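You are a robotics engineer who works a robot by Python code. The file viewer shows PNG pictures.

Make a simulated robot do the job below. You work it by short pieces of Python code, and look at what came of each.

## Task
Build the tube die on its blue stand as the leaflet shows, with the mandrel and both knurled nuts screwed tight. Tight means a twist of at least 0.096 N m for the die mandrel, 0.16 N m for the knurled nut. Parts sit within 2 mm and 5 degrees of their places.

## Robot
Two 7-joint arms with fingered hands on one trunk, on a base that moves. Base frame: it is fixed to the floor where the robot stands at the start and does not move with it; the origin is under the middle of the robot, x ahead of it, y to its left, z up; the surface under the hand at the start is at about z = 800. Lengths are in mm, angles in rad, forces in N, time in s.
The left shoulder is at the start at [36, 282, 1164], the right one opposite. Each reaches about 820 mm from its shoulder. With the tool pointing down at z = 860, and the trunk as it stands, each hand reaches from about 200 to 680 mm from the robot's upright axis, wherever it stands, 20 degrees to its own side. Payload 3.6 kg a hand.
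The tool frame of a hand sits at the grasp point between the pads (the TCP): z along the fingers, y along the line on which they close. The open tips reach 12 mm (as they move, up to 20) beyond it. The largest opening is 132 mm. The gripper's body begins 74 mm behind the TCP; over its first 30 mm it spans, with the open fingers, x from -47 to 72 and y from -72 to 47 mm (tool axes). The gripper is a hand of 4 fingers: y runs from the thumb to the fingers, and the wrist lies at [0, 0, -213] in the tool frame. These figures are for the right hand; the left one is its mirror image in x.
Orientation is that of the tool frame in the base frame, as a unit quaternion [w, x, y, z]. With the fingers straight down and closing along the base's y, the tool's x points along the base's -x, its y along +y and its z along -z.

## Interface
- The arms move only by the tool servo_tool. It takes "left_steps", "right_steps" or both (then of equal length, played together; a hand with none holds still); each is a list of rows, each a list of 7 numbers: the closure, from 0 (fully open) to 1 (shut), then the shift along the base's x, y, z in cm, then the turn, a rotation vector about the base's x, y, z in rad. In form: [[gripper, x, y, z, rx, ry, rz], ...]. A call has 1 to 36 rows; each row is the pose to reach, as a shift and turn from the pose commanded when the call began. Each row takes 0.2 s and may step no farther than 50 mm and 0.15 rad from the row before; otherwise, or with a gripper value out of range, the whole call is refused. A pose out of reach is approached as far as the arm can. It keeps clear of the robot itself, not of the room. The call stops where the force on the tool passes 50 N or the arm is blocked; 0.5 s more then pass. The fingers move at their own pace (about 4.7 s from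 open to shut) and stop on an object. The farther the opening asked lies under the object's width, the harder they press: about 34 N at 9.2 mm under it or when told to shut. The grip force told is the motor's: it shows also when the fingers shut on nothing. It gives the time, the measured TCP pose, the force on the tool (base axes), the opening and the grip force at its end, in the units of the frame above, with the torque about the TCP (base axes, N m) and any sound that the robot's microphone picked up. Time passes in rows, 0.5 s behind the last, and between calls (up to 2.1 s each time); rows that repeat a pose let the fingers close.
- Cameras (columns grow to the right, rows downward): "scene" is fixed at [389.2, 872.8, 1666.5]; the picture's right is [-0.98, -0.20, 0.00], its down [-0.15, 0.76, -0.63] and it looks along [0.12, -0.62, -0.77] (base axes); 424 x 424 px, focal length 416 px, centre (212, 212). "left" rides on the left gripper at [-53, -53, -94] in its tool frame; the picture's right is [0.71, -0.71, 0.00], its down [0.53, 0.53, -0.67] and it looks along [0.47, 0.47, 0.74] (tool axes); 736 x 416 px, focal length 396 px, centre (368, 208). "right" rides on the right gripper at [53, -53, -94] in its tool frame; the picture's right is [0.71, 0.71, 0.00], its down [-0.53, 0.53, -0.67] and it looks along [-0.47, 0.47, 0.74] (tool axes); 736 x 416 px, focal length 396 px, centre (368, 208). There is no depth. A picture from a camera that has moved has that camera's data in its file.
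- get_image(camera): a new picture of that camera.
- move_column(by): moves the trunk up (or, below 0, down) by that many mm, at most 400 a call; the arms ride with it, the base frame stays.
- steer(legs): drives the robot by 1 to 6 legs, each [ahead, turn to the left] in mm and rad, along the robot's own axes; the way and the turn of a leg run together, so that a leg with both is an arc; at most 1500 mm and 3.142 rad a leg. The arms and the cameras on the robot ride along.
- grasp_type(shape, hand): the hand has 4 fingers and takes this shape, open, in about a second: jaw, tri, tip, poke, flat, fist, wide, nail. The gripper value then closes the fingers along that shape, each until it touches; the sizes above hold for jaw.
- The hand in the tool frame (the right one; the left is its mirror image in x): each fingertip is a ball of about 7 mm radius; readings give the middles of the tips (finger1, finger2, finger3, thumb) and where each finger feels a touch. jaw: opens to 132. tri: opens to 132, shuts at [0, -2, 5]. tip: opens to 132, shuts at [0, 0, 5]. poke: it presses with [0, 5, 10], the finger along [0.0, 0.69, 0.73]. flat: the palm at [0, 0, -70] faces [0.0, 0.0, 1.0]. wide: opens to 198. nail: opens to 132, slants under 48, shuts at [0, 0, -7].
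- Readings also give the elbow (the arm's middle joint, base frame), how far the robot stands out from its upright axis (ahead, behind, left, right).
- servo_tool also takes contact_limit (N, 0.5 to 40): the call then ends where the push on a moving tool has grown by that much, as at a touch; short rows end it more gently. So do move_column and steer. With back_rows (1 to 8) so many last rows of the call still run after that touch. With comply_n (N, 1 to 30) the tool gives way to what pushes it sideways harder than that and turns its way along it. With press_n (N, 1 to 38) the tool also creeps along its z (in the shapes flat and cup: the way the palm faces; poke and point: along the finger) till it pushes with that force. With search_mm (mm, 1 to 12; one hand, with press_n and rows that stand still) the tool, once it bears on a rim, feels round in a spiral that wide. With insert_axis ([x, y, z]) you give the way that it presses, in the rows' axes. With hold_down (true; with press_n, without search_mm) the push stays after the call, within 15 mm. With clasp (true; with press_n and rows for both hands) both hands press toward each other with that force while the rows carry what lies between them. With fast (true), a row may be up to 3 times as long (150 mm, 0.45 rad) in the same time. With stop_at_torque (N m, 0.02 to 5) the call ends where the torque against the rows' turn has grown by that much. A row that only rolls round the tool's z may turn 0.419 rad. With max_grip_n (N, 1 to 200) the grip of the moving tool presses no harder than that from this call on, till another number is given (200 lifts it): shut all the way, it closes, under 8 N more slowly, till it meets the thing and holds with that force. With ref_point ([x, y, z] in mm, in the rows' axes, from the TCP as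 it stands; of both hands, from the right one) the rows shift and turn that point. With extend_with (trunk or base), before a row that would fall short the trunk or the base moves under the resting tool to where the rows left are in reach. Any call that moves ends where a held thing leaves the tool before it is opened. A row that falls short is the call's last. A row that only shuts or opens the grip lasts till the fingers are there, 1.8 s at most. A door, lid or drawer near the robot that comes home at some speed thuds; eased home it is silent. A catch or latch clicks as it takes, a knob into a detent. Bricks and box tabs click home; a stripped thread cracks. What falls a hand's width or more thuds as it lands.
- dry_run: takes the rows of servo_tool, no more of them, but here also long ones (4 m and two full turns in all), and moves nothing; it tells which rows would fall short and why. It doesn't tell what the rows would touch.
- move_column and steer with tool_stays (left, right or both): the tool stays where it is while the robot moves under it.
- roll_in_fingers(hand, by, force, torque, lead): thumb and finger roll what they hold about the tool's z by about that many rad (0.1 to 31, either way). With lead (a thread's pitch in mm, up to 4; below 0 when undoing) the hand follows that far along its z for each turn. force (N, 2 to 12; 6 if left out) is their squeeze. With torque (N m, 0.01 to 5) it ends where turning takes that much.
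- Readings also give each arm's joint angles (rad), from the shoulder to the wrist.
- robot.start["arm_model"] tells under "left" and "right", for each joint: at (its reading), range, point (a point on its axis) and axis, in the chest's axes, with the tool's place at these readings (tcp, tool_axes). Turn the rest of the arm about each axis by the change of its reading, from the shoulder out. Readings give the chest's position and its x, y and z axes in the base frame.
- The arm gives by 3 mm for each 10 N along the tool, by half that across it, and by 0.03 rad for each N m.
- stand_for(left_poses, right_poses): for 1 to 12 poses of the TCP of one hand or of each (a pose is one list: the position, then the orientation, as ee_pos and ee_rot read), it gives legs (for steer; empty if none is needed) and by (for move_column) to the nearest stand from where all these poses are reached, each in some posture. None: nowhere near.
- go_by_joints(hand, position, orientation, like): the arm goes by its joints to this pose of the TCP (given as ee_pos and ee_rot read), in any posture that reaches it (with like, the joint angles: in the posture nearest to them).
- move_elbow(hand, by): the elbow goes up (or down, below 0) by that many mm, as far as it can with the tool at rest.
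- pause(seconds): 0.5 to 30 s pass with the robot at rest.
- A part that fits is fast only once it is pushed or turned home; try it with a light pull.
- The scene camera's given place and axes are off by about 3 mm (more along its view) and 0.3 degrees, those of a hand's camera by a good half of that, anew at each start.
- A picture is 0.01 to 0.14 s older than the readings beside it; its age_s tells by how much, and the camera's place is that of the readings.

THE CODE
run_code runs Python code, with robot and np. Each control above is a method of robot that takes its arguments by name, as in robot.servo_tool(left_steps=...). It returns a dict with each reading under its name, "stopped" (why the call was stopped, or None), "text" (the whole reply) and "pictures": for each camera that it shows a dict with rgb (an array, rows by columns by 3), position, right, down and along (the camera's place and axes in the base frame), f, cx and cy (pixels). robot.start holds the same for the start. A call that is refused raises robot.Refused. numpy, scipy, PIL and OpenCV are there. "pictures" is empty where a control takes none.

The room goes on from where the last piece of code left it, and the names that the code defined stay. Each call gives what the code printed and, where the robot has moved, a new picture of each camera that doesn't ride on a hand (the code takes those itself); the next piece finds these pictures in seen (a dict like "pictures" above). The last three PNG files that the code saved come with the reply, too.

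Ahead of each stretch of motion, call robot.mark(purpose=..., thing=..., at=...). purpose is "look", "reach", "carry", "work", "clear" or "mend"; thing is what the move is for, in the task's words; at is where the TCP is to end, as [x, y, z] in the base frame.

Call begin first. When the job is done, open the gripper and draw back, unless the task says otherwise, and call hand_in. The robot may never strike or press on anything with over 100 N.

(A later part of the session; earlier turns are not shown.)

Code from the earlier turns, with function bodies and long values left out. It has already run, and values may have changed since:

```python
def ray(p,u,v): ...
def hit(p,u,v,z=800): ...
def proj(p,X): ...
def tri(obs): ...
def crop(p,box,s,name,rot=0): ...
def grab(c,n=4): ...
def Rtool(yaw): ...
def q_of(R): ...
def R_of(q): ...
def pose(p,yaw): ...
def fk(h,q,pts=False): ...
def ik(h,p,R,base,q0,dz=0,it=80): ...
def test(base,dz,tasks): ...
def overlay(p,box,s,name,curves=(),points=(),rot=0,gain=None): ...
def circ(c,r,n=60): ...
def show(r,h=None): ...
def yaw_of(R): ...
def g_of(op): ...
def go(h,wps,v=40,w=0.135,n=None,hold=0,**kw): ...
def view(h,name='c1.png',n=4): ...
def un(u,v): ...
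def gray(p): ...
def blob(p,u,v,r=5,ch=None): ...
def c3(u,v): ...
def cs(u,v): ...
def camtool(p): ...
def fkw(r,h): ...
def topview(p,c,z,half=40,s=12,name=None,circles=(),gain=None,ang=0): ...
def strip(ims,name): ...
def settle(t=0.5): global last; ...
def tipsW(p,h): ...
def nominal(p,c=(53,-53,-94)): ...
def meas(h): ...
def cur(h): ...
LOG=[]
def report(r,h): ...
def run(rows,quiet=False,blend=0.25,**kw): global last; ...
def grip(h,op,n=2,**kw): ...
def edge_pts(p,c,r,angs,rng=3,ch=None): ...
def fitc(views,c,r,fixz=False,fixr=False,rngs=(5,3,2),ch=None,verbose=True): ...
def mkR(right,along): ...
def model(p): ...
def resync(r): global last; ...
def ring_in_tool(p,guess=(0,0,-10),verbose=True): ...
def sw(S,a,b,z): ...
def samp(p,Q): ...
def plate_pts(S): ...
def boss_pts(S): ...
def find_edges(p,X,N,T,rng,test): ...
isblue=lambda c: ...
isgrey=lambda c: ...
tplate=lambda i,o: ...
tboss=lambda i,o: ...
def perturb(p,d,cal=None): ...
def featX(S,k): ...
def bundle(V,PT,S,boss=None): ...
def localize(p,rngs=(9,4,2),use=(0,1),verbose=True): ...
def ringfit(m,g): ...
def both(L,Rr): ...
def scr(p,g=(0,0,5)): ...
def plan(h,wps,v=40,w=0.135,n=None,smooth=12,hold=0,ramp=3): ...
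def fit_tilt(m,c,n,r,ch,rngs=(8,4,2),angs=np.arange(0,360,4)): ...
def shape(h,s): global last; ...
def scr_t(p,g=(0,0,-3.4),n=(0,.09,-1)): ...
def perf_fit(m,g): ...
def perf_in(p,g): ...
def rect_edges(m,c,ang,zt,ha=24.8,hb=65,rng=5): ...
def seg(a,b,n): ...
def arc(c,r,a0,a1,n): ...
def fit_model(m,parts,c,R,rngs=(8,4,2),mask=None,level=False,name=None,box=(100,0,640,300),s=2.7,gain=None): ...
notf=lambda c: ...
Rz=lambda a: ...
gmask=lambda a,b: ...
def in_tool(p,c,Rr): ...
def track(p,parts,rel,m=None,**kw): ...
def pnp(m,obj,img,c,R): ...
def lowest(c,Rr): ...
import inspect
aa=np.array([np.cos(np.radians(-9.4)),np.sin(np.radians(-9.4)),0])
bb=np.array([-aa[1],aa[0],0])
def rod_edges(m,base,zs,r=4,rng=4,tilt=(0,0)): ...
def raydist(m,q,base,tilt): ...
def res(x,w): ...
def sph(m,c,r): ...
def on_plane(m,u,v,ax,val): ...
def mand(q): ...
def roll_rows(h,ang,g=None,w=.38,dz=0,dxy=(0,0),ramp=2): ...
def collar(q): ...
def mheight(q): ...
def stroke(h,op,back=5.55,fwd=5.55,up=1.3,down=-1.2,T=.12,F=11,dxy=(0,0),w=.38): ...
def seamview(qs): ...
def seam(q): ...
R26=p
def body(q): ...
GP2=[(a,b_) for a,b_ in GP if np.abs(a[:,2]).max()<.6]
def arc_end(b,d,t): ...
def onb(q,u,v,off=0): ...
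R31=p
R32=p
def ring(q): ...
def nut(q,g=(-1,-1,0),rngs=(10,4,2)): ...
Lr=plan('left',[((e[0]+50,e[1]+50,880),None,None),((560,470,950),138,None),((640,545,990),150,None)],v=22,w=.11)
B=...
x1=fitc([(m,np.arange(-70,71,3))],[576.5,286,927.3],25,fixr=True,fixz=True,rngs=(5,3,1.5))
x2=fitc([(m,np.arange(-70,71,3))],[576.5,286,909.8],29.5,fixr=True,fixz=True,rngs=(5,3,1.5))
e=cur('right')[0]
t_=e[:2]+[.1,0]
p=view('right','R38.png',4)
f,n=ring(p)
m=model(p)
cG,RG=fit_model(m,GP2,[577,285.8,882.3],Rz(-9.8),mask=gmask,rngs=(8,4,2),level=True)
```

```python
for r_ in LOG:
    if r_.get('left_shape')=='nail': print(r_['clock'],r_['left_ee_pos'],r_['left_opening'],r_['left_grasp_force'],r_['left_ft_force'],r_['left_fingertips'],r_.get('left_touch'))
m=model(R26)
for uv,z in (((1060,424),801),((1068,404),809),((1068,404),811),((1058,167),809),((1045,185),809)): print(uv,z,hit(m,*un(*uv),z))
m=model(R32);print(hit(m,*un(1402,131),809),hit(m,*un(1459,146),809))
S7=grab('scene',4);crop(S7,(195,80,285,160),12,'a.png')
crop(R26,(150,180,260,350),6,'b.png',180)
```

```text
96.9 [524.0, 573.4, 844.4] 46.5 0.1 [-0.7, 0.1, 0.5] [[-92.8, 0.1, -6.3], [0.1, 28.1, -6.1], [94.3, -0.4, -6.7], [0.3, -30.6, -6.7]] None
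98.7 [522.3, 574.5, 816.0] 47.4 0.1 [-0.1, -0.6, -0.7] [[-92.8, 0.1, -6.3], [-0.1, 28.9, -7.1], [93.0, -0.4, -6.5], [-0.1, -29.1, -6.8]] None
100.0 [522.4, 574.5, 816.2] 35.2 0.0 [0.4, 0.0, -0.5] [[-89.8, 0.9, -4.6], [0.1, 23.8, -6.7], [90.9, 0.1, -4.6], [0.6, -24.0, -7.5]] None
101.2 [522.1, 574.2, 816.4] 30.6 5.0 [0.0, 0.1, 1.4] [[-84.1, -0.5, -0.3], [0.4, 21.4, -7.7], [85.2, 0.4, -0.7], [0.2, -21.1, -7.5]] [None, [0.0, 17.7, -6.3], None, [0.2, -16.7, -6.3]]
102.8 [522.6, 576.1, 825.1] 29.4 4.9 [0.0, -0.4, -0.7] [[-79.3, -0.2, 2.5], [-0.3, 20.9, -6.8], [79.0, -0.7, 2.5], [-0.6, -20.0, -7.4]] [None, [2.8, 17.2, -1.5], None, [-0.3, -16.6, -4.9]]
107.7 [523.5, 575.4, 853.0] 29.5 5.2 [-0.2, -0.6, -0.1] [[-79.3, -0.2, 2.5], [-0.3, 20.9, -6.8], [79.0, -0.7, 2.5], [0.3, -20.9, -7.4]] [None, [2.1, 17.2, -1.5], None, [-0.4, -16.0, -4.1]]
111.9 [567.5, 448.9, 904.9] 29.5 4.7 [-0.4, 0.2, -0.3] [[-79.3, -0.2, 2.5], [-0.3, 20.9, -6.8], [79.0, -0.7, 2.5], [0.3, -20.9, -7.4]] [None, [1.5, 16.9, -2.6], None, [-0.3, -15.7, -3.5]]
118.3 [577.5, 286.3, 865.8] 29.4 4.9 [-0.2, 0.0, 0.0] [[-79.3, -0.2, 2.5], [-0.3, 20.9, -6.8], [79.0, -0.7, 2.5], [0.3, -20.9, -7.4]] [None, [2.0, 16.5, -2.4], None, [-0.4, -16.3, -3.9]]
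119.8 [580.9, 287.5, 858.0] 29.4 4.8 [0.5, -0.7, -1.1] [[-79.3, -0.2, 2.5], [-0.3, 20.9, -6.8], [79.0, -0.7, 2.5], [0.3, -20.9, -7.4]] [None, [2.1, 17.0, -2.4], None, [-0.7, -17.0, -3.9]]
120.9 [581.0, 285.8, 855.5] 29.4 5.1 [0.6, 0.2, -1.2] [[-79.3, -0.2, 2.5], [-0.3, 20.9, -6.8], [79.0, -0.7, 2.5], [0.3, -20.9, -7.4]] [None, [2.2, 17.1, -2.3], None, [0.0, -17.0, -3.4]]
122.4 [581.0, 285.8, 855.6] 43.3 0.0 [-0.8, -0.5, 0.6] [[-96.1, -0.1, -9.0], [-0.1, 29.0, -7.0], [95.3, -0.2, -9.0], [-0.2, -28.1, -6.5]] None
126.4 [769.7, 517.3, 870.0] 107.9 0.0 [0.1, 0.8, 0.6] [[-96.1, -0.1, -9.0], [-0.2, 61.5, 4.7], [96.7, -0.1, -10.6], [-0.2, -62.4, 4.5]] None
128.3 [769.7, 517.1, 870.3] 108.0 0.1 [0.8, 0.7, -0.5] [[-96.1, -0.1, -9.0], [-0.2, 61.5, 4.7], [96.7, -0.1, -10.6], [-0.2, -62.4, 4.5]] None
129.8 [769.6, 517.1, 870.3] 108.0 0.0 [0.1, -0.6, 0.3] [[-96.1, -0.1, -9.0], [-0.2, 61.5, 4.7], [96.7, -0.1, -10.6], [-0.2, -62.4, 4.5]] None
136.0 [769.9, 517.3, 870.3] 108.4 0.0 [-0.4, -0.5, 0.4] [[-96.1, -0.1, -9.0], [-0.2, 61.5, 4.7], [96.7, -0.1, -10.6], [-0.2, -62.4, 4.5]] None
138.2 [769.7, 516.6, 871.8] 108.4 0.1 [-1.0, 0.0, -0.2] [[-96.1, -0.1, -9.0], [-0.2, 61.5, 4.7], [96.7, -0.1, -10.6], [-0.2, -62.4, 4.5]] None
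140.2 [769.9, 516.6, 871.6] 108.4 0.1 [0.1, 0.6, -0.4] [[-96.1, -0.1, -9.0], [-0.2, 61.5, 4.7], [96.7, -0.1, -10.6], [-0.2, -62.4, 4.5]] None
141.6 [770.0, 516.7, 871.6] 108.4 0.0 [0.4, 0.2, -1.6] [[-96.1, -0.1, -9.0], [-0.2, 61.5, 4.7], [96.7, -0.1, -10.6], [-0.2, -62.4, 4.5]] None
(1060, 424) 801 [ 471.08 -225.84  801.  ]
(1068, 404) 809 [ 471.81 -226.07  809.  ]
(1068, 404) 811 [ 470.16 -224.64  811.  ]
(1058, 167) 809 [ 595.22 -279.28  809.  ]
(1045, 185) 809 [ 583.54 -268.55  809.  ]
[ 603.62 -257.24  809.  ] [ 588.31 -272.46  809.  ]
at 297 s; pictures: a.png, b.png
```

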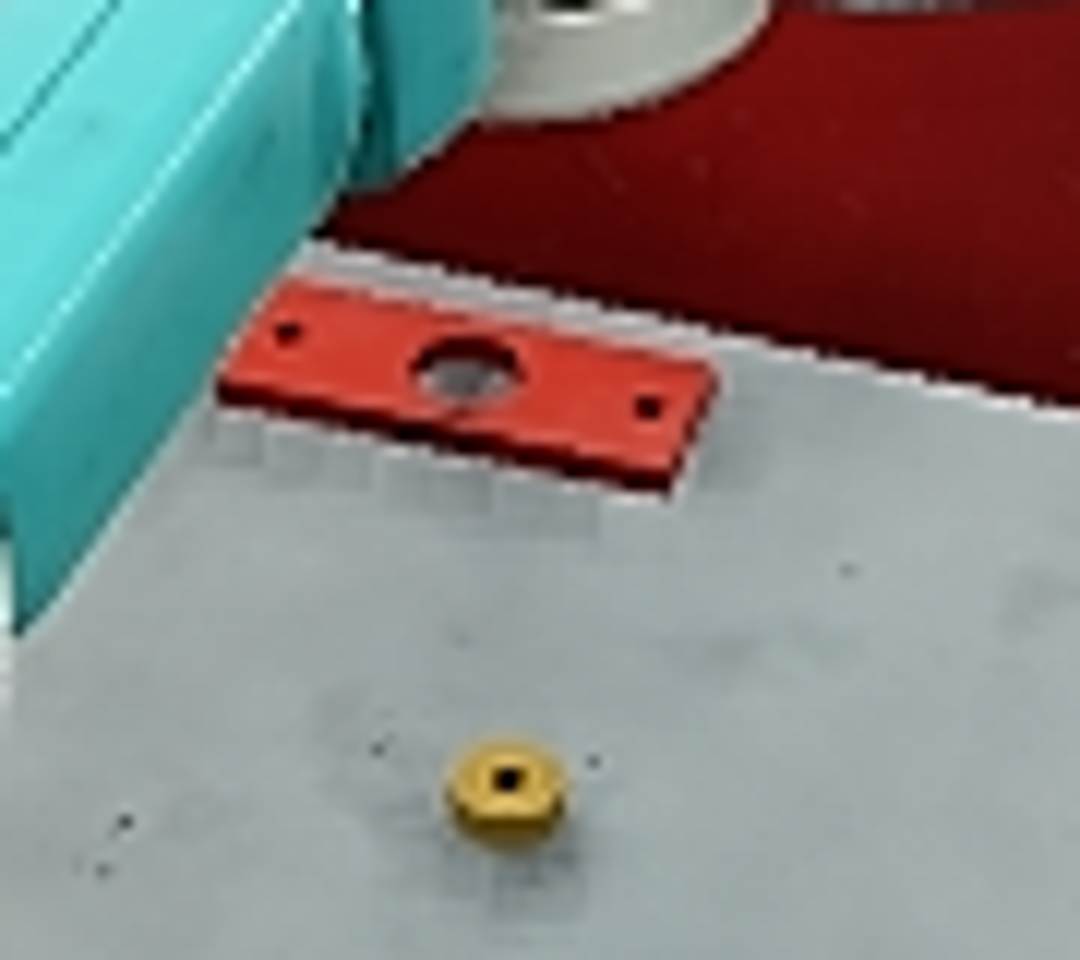

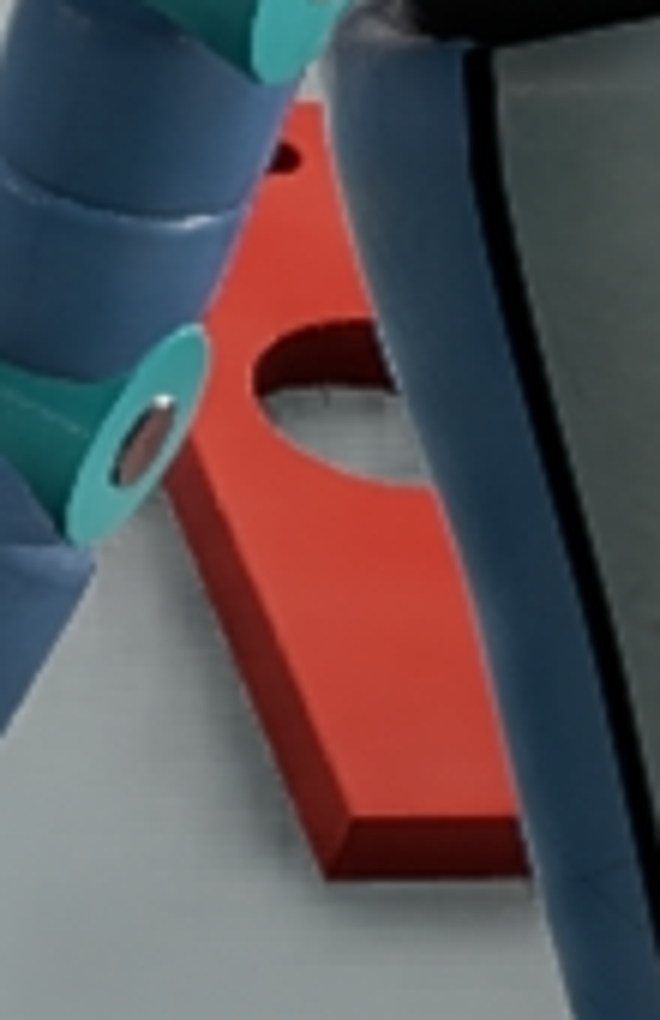

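```python
C=[hit(S7,195+u/12,80+v/12,811) for u,v in ((218,378),(288,278),(720,368),(668,472))];print(np.round(C,1))
print([np.linalg.norm(C[i]-C[(i+1)%4]).round(1) for i in range(4)])
H=[hit(S7,195+u/12,80+v/12,811) for u,v in ((287,331),(648,406),(466,372))];print(np.round(H,1),np.linalg.norm(H[0]-H[1]))
m=model(R26);b_=hit(m,260-326/6,350-881/6,801)
for z in (809,810,811,812): print(z,hit(m,260-351/6,350-816/6,z)-b_)
c=hit(m,260-351/6,350-816/6,811);h1=hit(m,260-278/6,350-158/6,811);print('hole from corner',(h1-c)@aa,(h1-c)@bb)
x=fitc([(m,np.arange(-175,0,4))],c+65*aa-22*bb,16,fixz=True,rngs=(4,2));print((x[:3]-c)@aa,(x[:3]-c)@bb)
x=fitc([(m,np.arange(0,175,4))],c+65*aa-22*bb,16,fixz=True,rngs=(4,2));print((x[:3]-c)@aa,(x[:3]-c)@bb)
E_=[hit(S7,195+u/12,80+v/12,801) for u,v in ((330,240),(1060,402))];print('table edge',[(e_-H[2])@bb for e_ in E_])
crop(S7,(150,0,350,150),7,'a.png')
for q,nm in ((R31,'b.png'),): crop(q,(0,250,120,416),6,nm,180)
```

```text
[[ 606.1 -234.8  811. ]
 [ 595.5 -283.2  811. ]
 [ 470.8 -266.4  811. ]
 [ 478.6 -218.5  811. ]]
[np.float64(49.5), np.float64(125.9), np.float64(48.5), np.float64(128.5)]
[[ 591.3 -259.3  811. ]
 [ 487.9 -245.8  811. ]
 [ 539.4 -250.9  811. ]] 104.25732995201503
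809 [ 1.34 -0.61  8.  ]
810 [0.52 0.11 9.  ]
811 [-0.31  0.83 10.  ]
812 [-1.13  1.54 11.  ]
hole from corner 116.03171453432148 -23.020625052196827
fit [ 530.24 -258.57  811.     16.  ] med 0.07 n 42
64.81759447884416 -23.37615985510199
fit [ 530.45 -257.86  811.     15.56] med 0.2 n 23
64.90450603252977 -22.6424634519761
table edge [np.float64(-56.77042506436975), np.float64(-58.23379758624953)]
at 297 s; pictures: a.png, b.png
```

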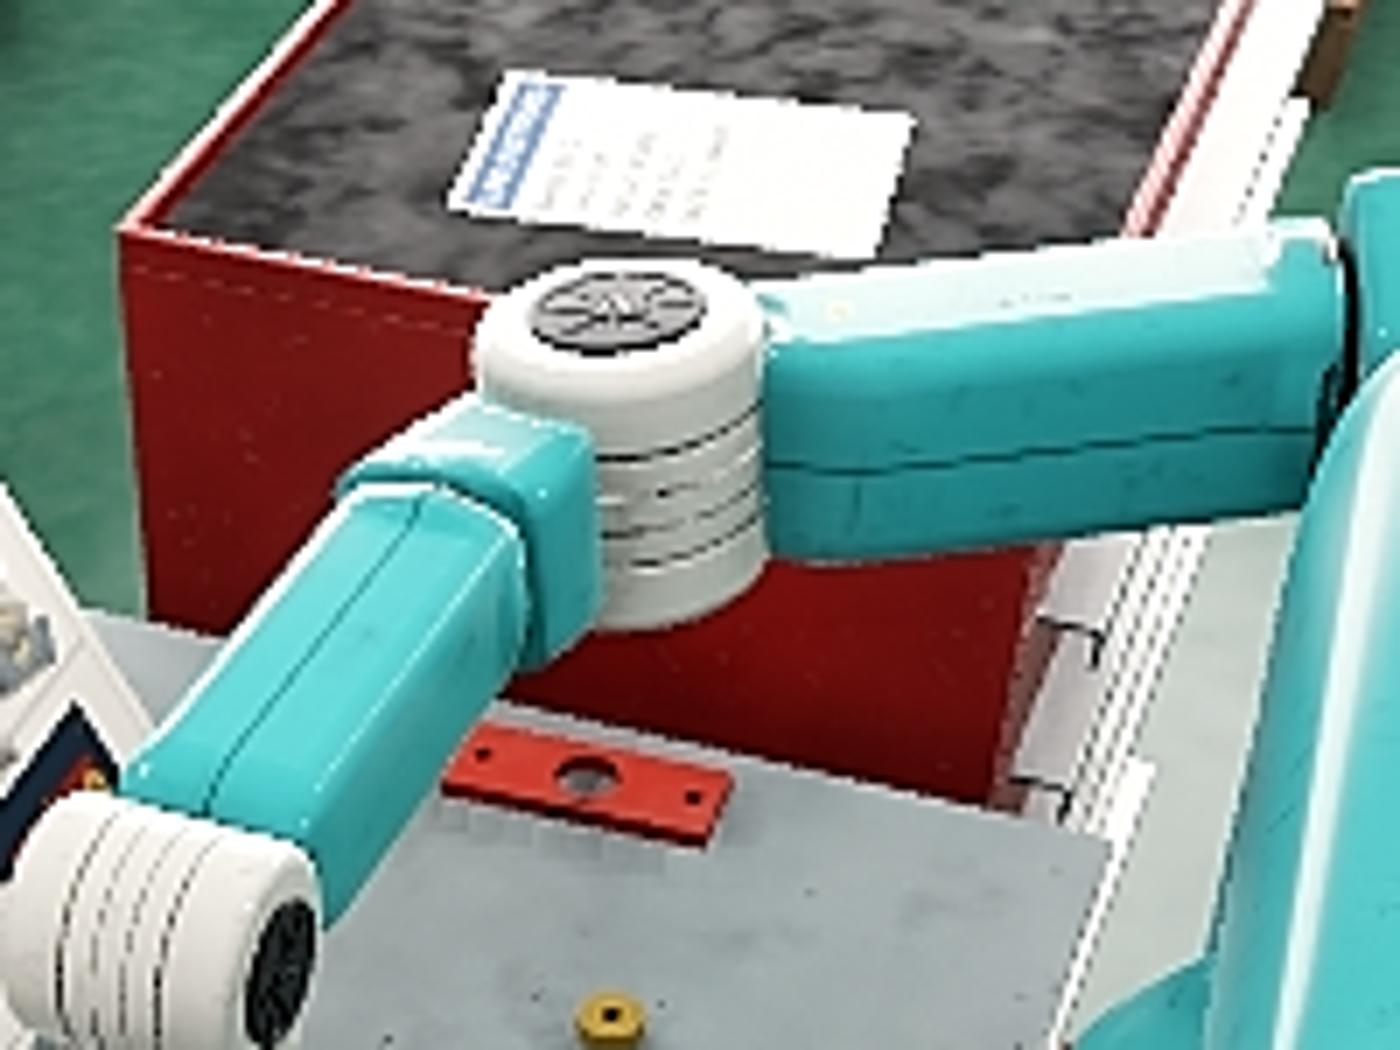

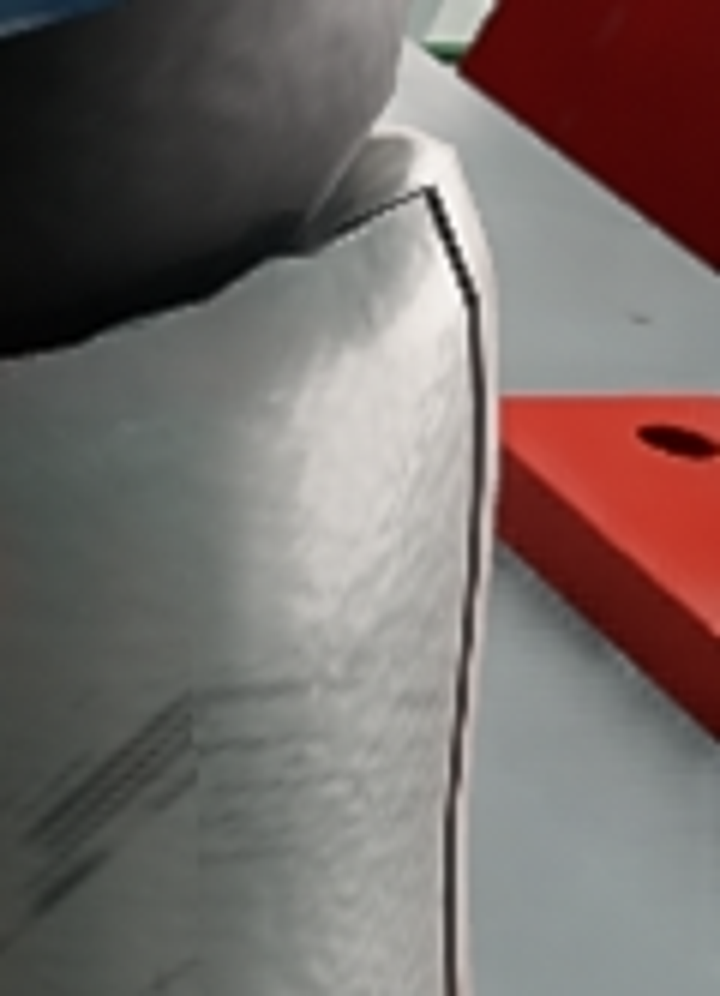

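```python
def x2d(o1,d1,o2,d2):
    t=np.linalg.solve(np.c_[d1[:2],-d2[:2]],(o2-o1)[:2]);return o1+t[0]*d1,o2+t[1]*d2
m=model(R31);RP=np.array([531,-258,811.])
for uv in ((167.4,32.9),(171.1,88.6)):
    A,B_=x2d(m['position'],ray(m,120-460/6,416-70/6),S7['position']-np.array([5.7,3.9,0]),ray(S7,*uv));print(A,B_,(A-RP)@bb)
zt=B_[2]
A,B_=x2d(m['position'],ray(m,120-460/6,416-70/6),S7['position']-np.array([5.7,3.9,0]),ray(S7,167.4,32.9))
print([(hit(S7,150+u/7,v/7,B_[2])-[5.7,3.9,0]-RP)@bb for u,v in ((122,230),(480,297))])
```

```text
[ 792.67 -419.96  769.68] [ 792.67 -419.96  968.64] -117.04654834929133
[ 799.22 -427.04  766.71] [ 799.22 -427.04  746.93] -122.96317107835407
[np.float64(-117.34092828395755), np.float64(-119.50594691538383)]
at 297 s; pictures: none, as the robot has not moved
```

```python
robot.mark(purpose='clear',thing='die ring',at=[576,286,995])
r=run({'right':[[g_of(60),0,0,0,0,0,0]]},blend=0,quiet=True)
r=shape('right','nail')
p=view('right','R39.png',4);R39=p
e=cur('right')[0]
robot.mark(purpose='reach',thing='red clamp plate',at=[531,-258,804])
rows=plan('right',[(e+[0,0,58],None,125),((555,170,995),-45,95),((533,-225,900),-9.4,47),((531,-258,865),-9.4,47),((531,-258,835),-9.4,47)],v=[28,42,44,28,16])
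t=robot.dry_run(right_steps=rows)['text'];print(len(rows),t)
if t.startswith('every'):
    r=run({'right':rows});print(r['right_elbow'])
    p=view('right','R40.png',4);R40=p
```

```text
right t 299.8 stop None pos [575.3, 286.5, 938.1] est [576.1 286.2 938.5] yaw -54.3 z [1. 2.] F [0.4, 0.1, -0.1] T [-0.02, 0.0, 0.01] op 130.4 gf 0.0 q [1.545, 0.094, -1.216, 1.274, 1.447, -1.604, 0.752]
   tips [[93.6, -0.5, -7.8], [0.5, 71.6, 6.0], [-93.5, 0.4, -6.6], [0.0, -72.0, 5.9]]
   EXTRA {'left_touch': [[-14.9, -0.1, 4.4], [-0.3, 15.5, 4.6], [13.3, 1.0, 4.4], [0.8, -13.8, 4.9]]}
21 every row is in reach
right fingertips at the last pose, as now bent (base frame): [[440.0, -243.0, 841.0], [544.0, -188.0, 828.0], [624.0, -273.0, 840.0], [520.0, -329.0, 828.0]]
right t 304.4 stop None pos [531.2, -260.0, 833.9] est [ 531.  -258.5  834.7] yaw -9.4 z [-4.  0.] F [0.1, -0.7, 0.3] T [0.02, -0.02, -0.01] op 48.4 gf 0.1 q [0.803, 1.433, -1.091, 1.785, 1.471, -1.229, -0.942]
   tips [[94.8, 0.4, -7.4], [0.3, 28.9, -7.3], [-96.2, 0.6, -8.7], [-0.2, -29.8, -5.4]]
   EXTRA {'left_touch': [[-15.5, 0.0, 4.1], [0.0, 14.8, 5.1], [12.9, 0.8, 4.0], [0.2, -13.2, 5.0]]}
[276.9, -356.6, 1146.6]
at 304 s; pictures: scene, R39.png, R40.png
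```

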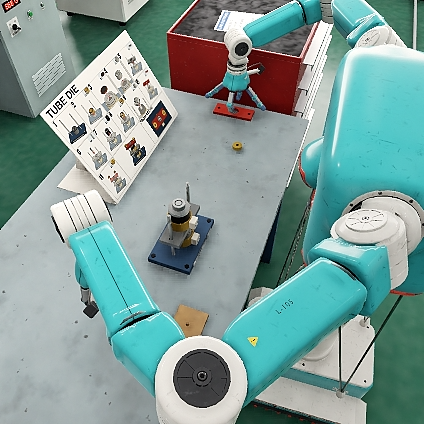

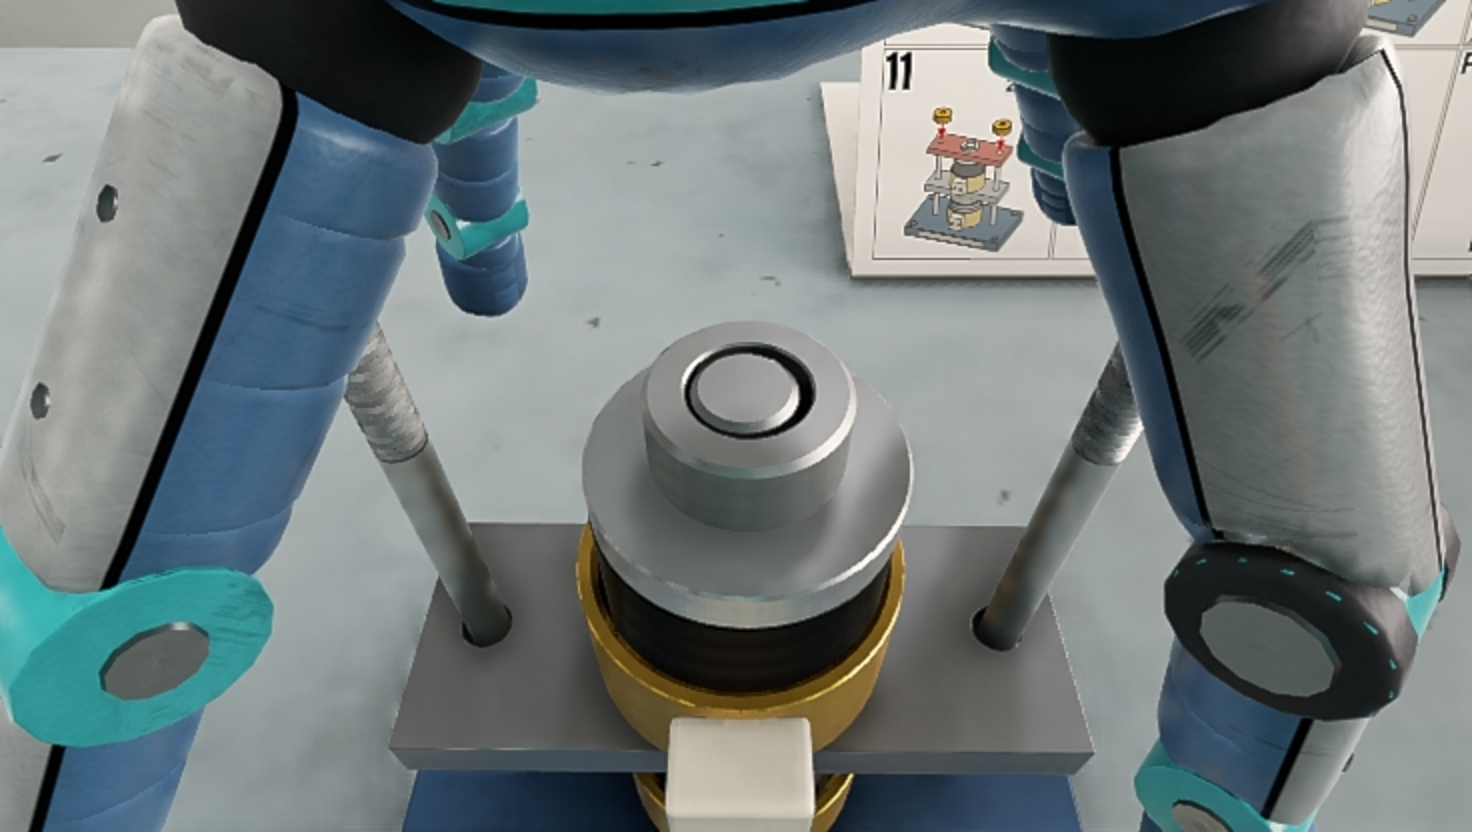

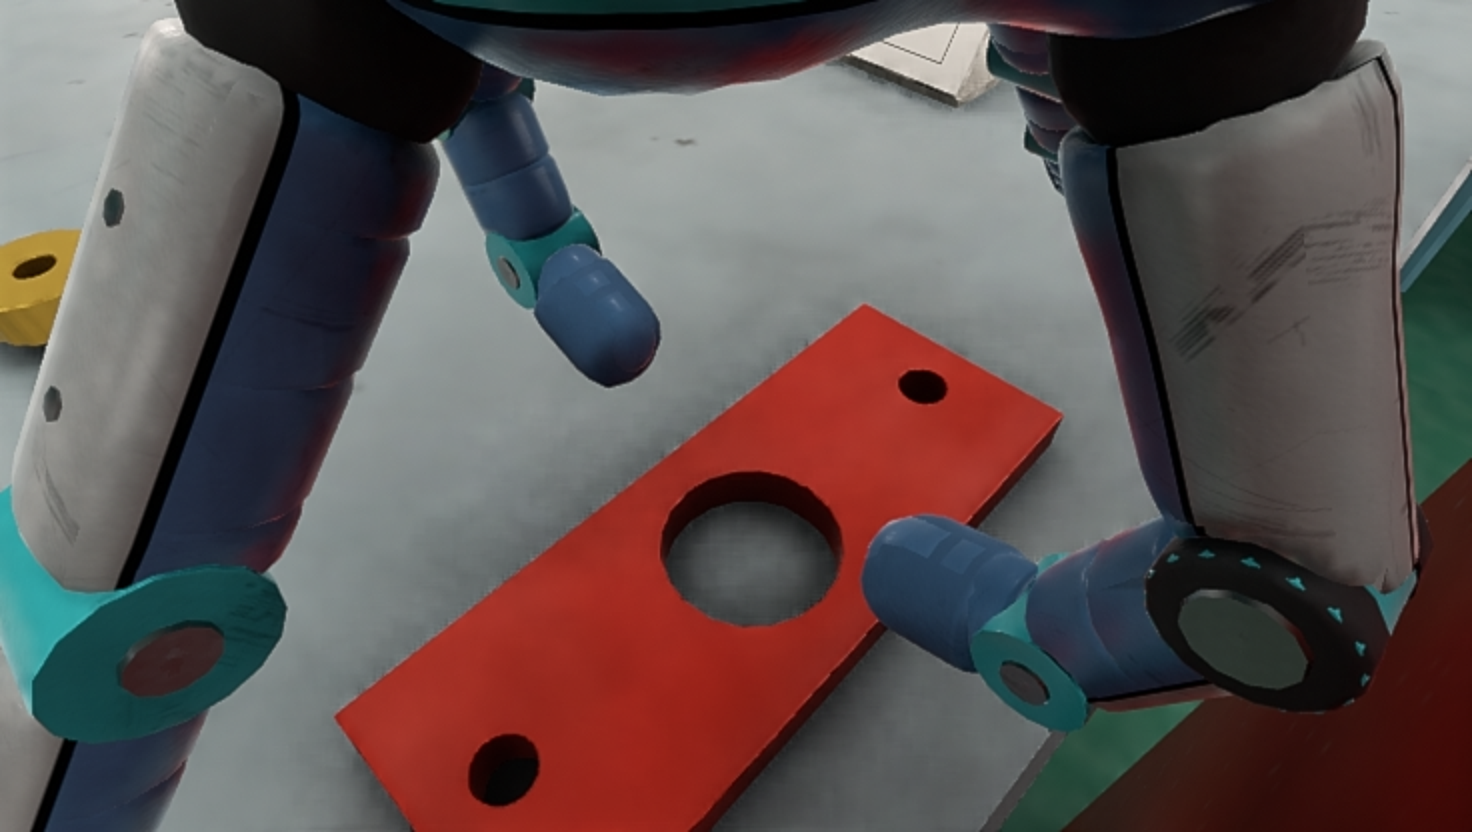

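```python
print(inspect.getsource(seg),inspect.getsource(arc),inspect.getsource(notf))
m=model(R40)
for uv in ((864,305),(1062,413),(335,717),(922,386),(503,769),(752,546)): X=hit(m,*un(*uv),811);print(X,(X-RP)@aa,(X-RP)@bb)
for uv,r_ in (((922,386),5),((503,769),5),((752,546),16)): fitc([(m,None)],hit(m,*un(*uv),811),r_,fixz=True,rngs=(3,2),ch=(1,-.5,-.5))
```

```text
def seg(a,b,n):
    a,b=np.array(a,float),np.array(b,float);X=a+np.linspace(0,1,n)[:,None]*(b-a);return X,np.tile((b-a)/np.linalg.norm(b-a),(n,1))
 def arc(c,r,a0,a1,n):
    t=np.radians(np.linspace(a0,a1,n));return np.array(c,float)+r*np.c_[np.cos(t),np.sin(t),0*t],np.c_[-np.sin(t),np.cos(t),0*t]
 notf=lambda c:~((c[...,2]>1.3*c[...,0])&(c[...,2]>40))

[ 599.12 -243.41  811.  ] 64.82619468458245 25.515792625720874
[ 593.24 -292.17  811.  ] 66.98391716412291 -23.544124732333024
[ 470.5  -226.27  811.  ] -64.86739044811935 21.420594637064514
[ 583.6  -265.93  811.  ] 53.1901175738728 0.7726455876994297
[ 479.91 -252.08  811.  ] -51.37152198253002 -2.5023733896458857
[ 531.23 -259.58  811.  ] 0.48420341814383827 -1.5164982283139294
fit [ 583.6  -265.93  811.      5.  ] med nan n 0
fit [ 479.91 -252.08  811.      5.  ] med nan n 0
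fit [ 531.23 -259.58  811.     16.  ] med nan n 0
at 304 s; pictures: none, as the robot has not moved
```

```python
def redmodel(hw=24,hl=65,rc=15.7,rh=5,d=52.1):
    return [seg((-hl+2,hw,0),(hl-2,hw,0),40),seg((-hl+2,-hw,0),(hl-2,-hw,0),40),seg((hl,-hw+2,0),(hl,hw-2,0),14),seg((-hl,-hw+2,0),(-hl,hw-2,0),14),arc((0,0,0),rc,0,350,36),arc((d,0,0),rh,0,340,18),arc((-d,0,0),rh,0,340,18)]
for hw,rc,rh in ((23,15.7,5),(24,15.7,5),(24,16,5),(24,16,4.8),(24.3,16,4.8),(25,16,5)):
    print(hw,rc,rh,end=' ');cR,RR=fit_model(m,redmodel(hw,65,rc,rh),[531.6,-259.2,811],Rz(-7.6),mask=gmask,rngs=(6,3,2))
RM=redmodel(24,65,16,4.9)
cR,RR=fit_model(m,RM,[531.6,-259.2,811],Rz(-7.6),mask=gmask,rngs=(6,3,2),name='o.png',box=(180,0,600,290),s=3.4,gain=.6)
print(in_tool(R40,cR,RR)[0])
```

```text
23 15.7 5 model [ 531.6  -259.16  811.62] ang -7.63 normal(deg) [-0.78 -5.95] med 0.20 n 116
24 15.7 5 model [ 531.55 -259.27  811.52] ang -7.61 normal(deg) [-0.26 -2.15] med 0.18 n 132
24 16 5 model [ 531.59 -259.25  811.68] ang -7.48 normal(deg) [ 0.01 -1.74] med 0.23 n 135
24 16 4.8 model [ 531.64 -259.3   811.71] ang -7.31 normal(deg) [ 0.26 -1.89] med 0.25 n 128
24.3 16 4.8 model [ 531.55 -259.57  811.92] ang -7.40 normal(deg) [ 0.31 -1.28] med 0.31 n 154
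25 16 5 model [ 531.53 -259.35  811.37] ang -7.67 normal(deg) [0.07 0.73] med 0.20 n 156
model [ 531.6  -259.3   811.73] ang -7.39 normal(deg) [ 0.15 -1.8 ] med 0.26 n 129
[-0.7  -0.69 23.  ]
at 304 s; pictures: o.png
```

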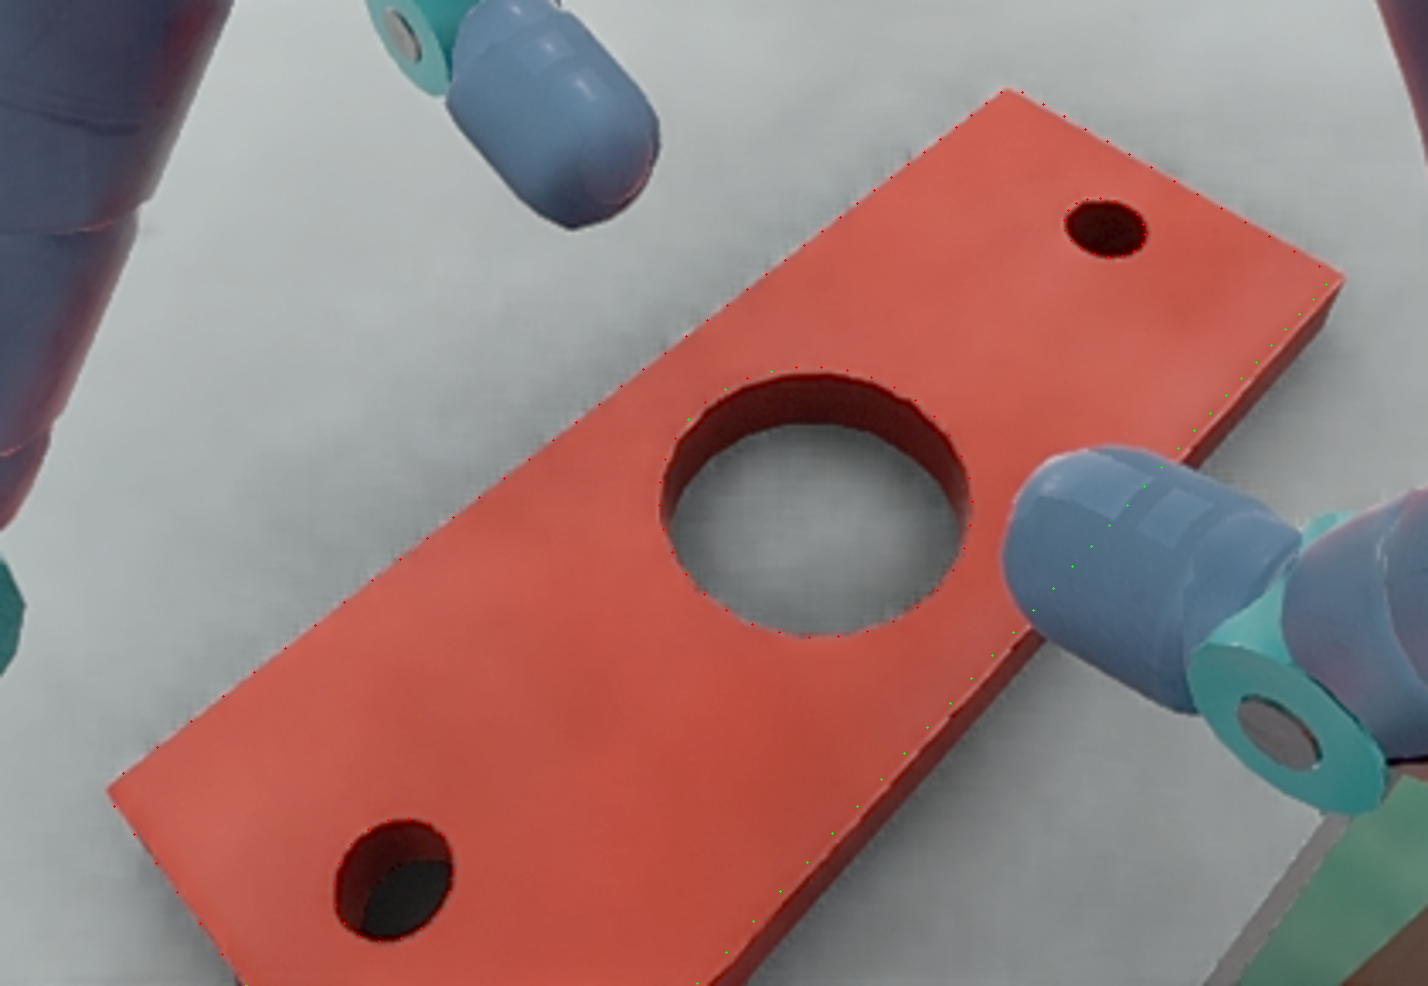

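```python
RM=redmodel(24.85,64.85,15.7,5)
cR,RR=fit_model(m,RM,[531.6,-259.2,811],Rz(-7.6),mask=gmask,rngs=(6,3,2))
t_=(cR-R40['ee'][1].apply([-.5,.2,0]))[:2]
rows=plan('right',[(np.r_[t_,824],-7.6,53),(np.r_[t_,808],-7.6,53),(np.r_[t_,800],-7.6,53)],v=[5,5,2.5])
for row in rows: row[0]=g_of(53)
r=run({'right':rows},contact_limit=4)
p=view('right','R41.png',4);R41=p
cR,RR=fit_model(model(p),RM,cR,RR,mask=gmask,rngs=(10,6,3,2));relR=in_tool(p,cR,RR);print(relR[0])
```

```text
model [ 531.4  -259.5   811.66] ang -7.64 normal(deg) [0.05 0.22] med 0.12 n 156
right t 307.5 stop stopped in row 12 (right hand): the force on the tool changed by as much as was asked; the commanded pose now lies on the row's line, as far along as the tool got pos [531.5, -258.5, 802.3] est [ 531.  -259.3  802.3] yaw -7.8 z [-2.  2.] F [0.2, -0.9, 1.0] T [0.03, -0.04, -0.02] op 51.9 gf 0.1 q [0.766, 1.379, -1.112, 1.735, 1.426, -1.182, -0.976]
   tips [[94.8, 0.4, -7.4], [-0.6, 32.2, -4.9], [-96.2, 0.6, -8.7], [0.0, -32.9, -4.4]]
   EXTRA {'left_touch': [[-15.2, 0.0, 3.4], [-0.2, 15.1, 4.6], [12.6, 1.5, 3.8], [-0.2, -13.2, 5.0]], 'right_touch': [None, [-0.7, 30.1, 3.4], None, None], 'stopped in row 12 (right hand)': "the force on the tool changed by as much as was asked; the commanded pose now lies on the row's line, as far along as the tool got"}
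model [ 530.58 -260.51  810.65] ang -7.44 normal(deg) [-0.03  0.27] med 0.20 n 165
[ 0.3  -1.21 -8.35]
at 307 s; pictures: scene, R41.png
```

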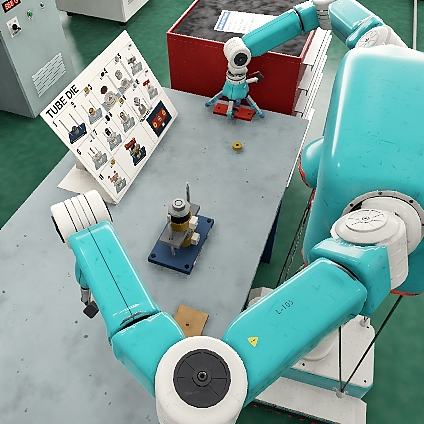

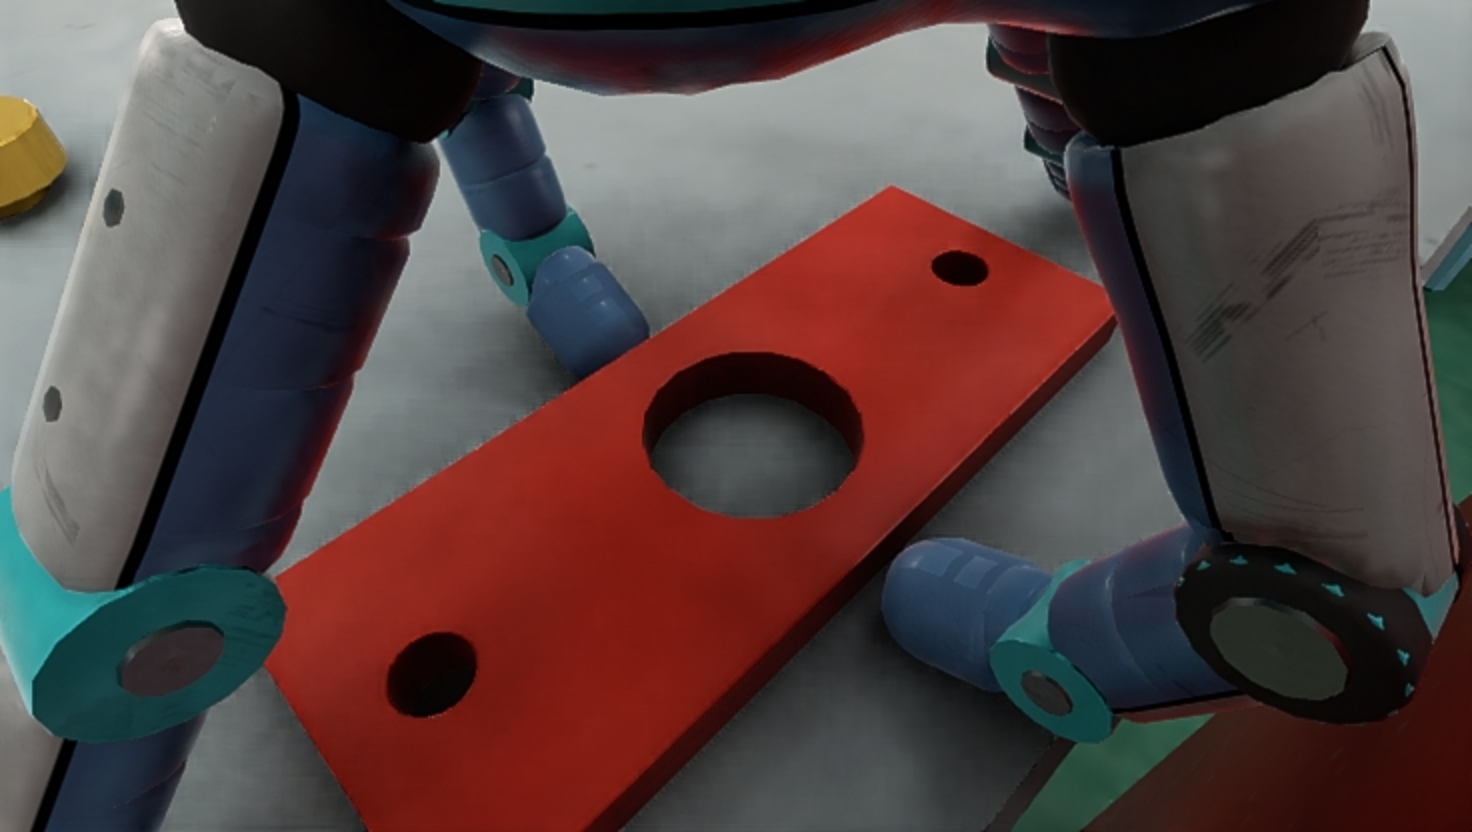

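```python
d=cur('right')[1].apply([.4,-.6,0])/10
r=run({'right':[[g_of(47),d[0],d[1],-.05,0,0,0],[g_of(47),d[0],d[1],-.16,0,0,0]]+[[g_of(36),d[0],d[1],-.16,0,0,0]]*3},blend=0,max_grip_n=18)
p=view('right','R42.png',4);R42=p
relR,cR,RR=track(p,RM,relR,mask=gmask,rngs=(10,6,3,2))
```

```text
right t 309.4 stop None pos [532.0, -261.0, 801.5] est [ 530.6 -259.9  800.7] yaw -7.8 z [0. 0.] F [-0.1, 0.5, 2.3] T [-0.03, -0.04, 0.01] op 46.2 gf 18.0 q [0.763, 1.379, -1.114, 1.737, 1.419, -1.178, -0.972]
   tips [[88.8, -0.3, -4.0], [-0.7, 29.4, -6.4], [-88.3, 0.7, -3.5], [0.5, -29.0, -6.5]]
   EXTRA {'left_mean force': [0.15, 0.08, -0.98], 'left_touch': [[-14.9, 0.0, 3.8], [-0.4, 14.8, 5.1], [12.3, 1.4, 3.7], [0.5, -13.1, 5.6]], 'right_mean force': [-0.25, 0.26, 2.08], 'right_touch': [[89.0, 0.3, 1.6], [-0.4, 25.3, -6.1], [-89.6, -0.7, 1.2], [0.7, -25.3, -4.5]]}
model [ 530.45 -261.82  810.81] ang -7.50 normal(deg) [ 0.01 -0.04] med 0.20 n 157
  in tool [ -0.15  -1.94 -10.11]
at 309 s; pictures: scene, R42.png
```

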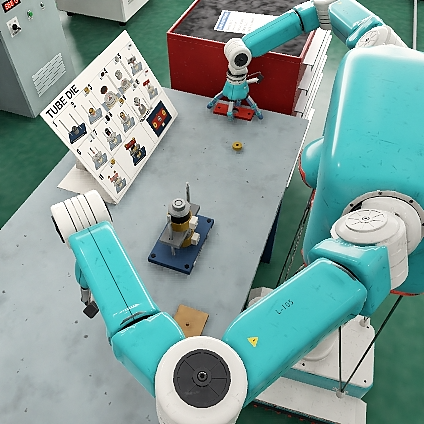

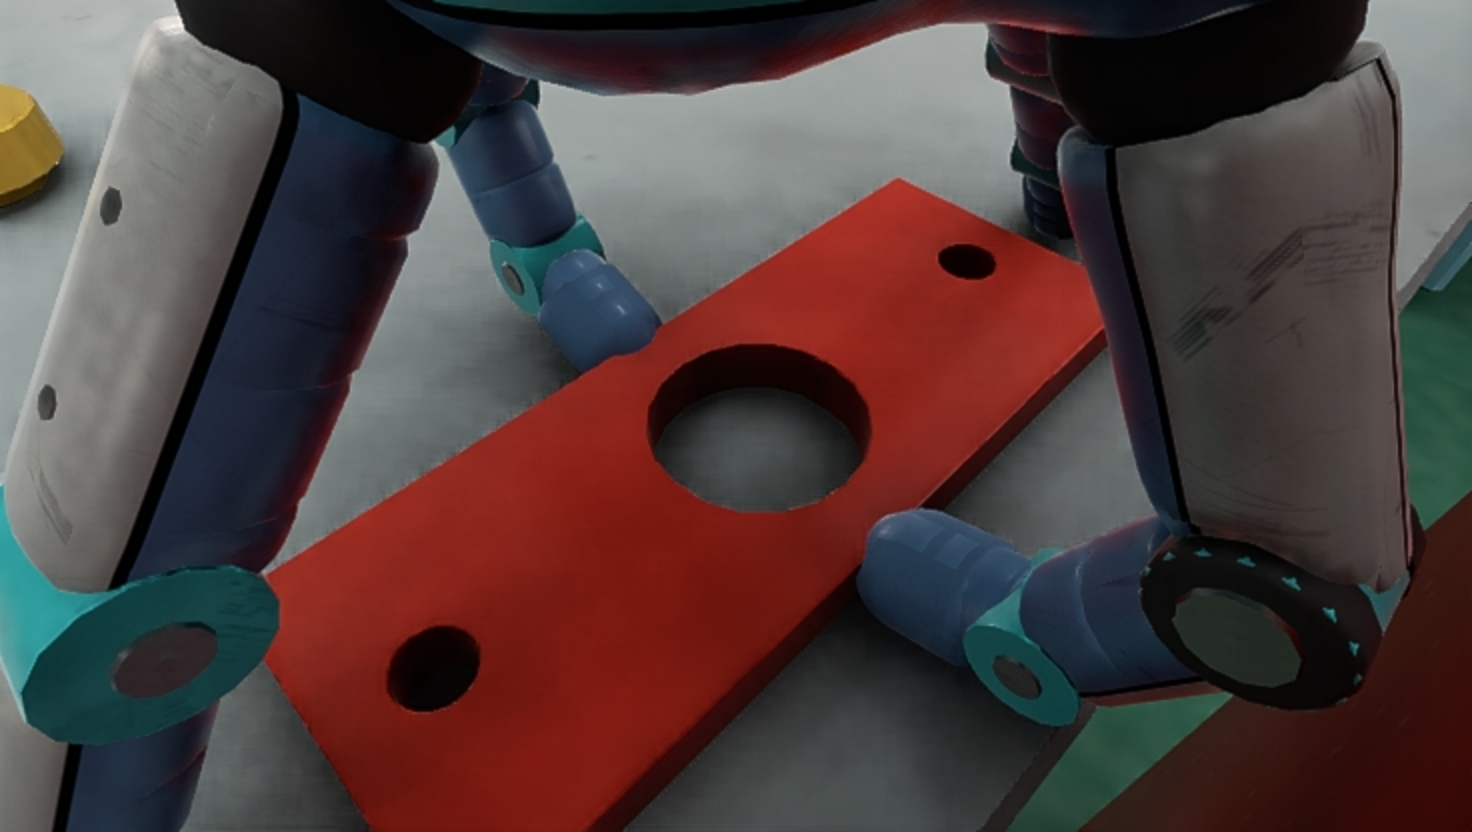

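```python
robot.mark(purpose='carry',thing='red clamp plate',at=[576.5,286.5,938])
e=cur('right')[0]
r=go('right',[(e+[0,0,18],None,None)],v=5)
p=view('right','R43.png',4);R43=p
relR,cR,RR=track(p,RM,relR,mask=gmask,rngs=(14,8,3,2))
```

```text
right t 311.1 stop None pos [531.8, -261.1, 818.4] est [ 530.9 -260.2  818.6] yaw -7.8 z [-2.  0.] F [-0.5, -0.2, -4.5] T [0.01, -0.01, 0.01] op 46.0 gf 17.9 q [0.78, 1.408, -1.096, 1.763, 1.449, -1.208, -0.974]
   tips [[75.4, -0.2, 3.6], [-0.7, 29.4, -6.4], [-77.7, -0.3, 4.0], [0.5, -29.0, -6.5]]
   EXTRA {'left_touch': [[-15.2, -0.3, 3.9], [0.4, 14.7, 4.9], [12.7, 0.8, 4.2], [-0.1, -13.4, 4.7]], 'right_touch': [None, [0.1, 25.0, -5.4], [-67.1, -0.4, -7.2], [0.2, -25.0, -5.7]]}
model [ 530.82 -262.17  828.63] ang -7.41 normal(deg) [ 1.73 -0.33] med 0.21 n 154
  in tool [ -0.21  -1.97 -10.01]
at 311 s; pictures: scene, R43.png
```

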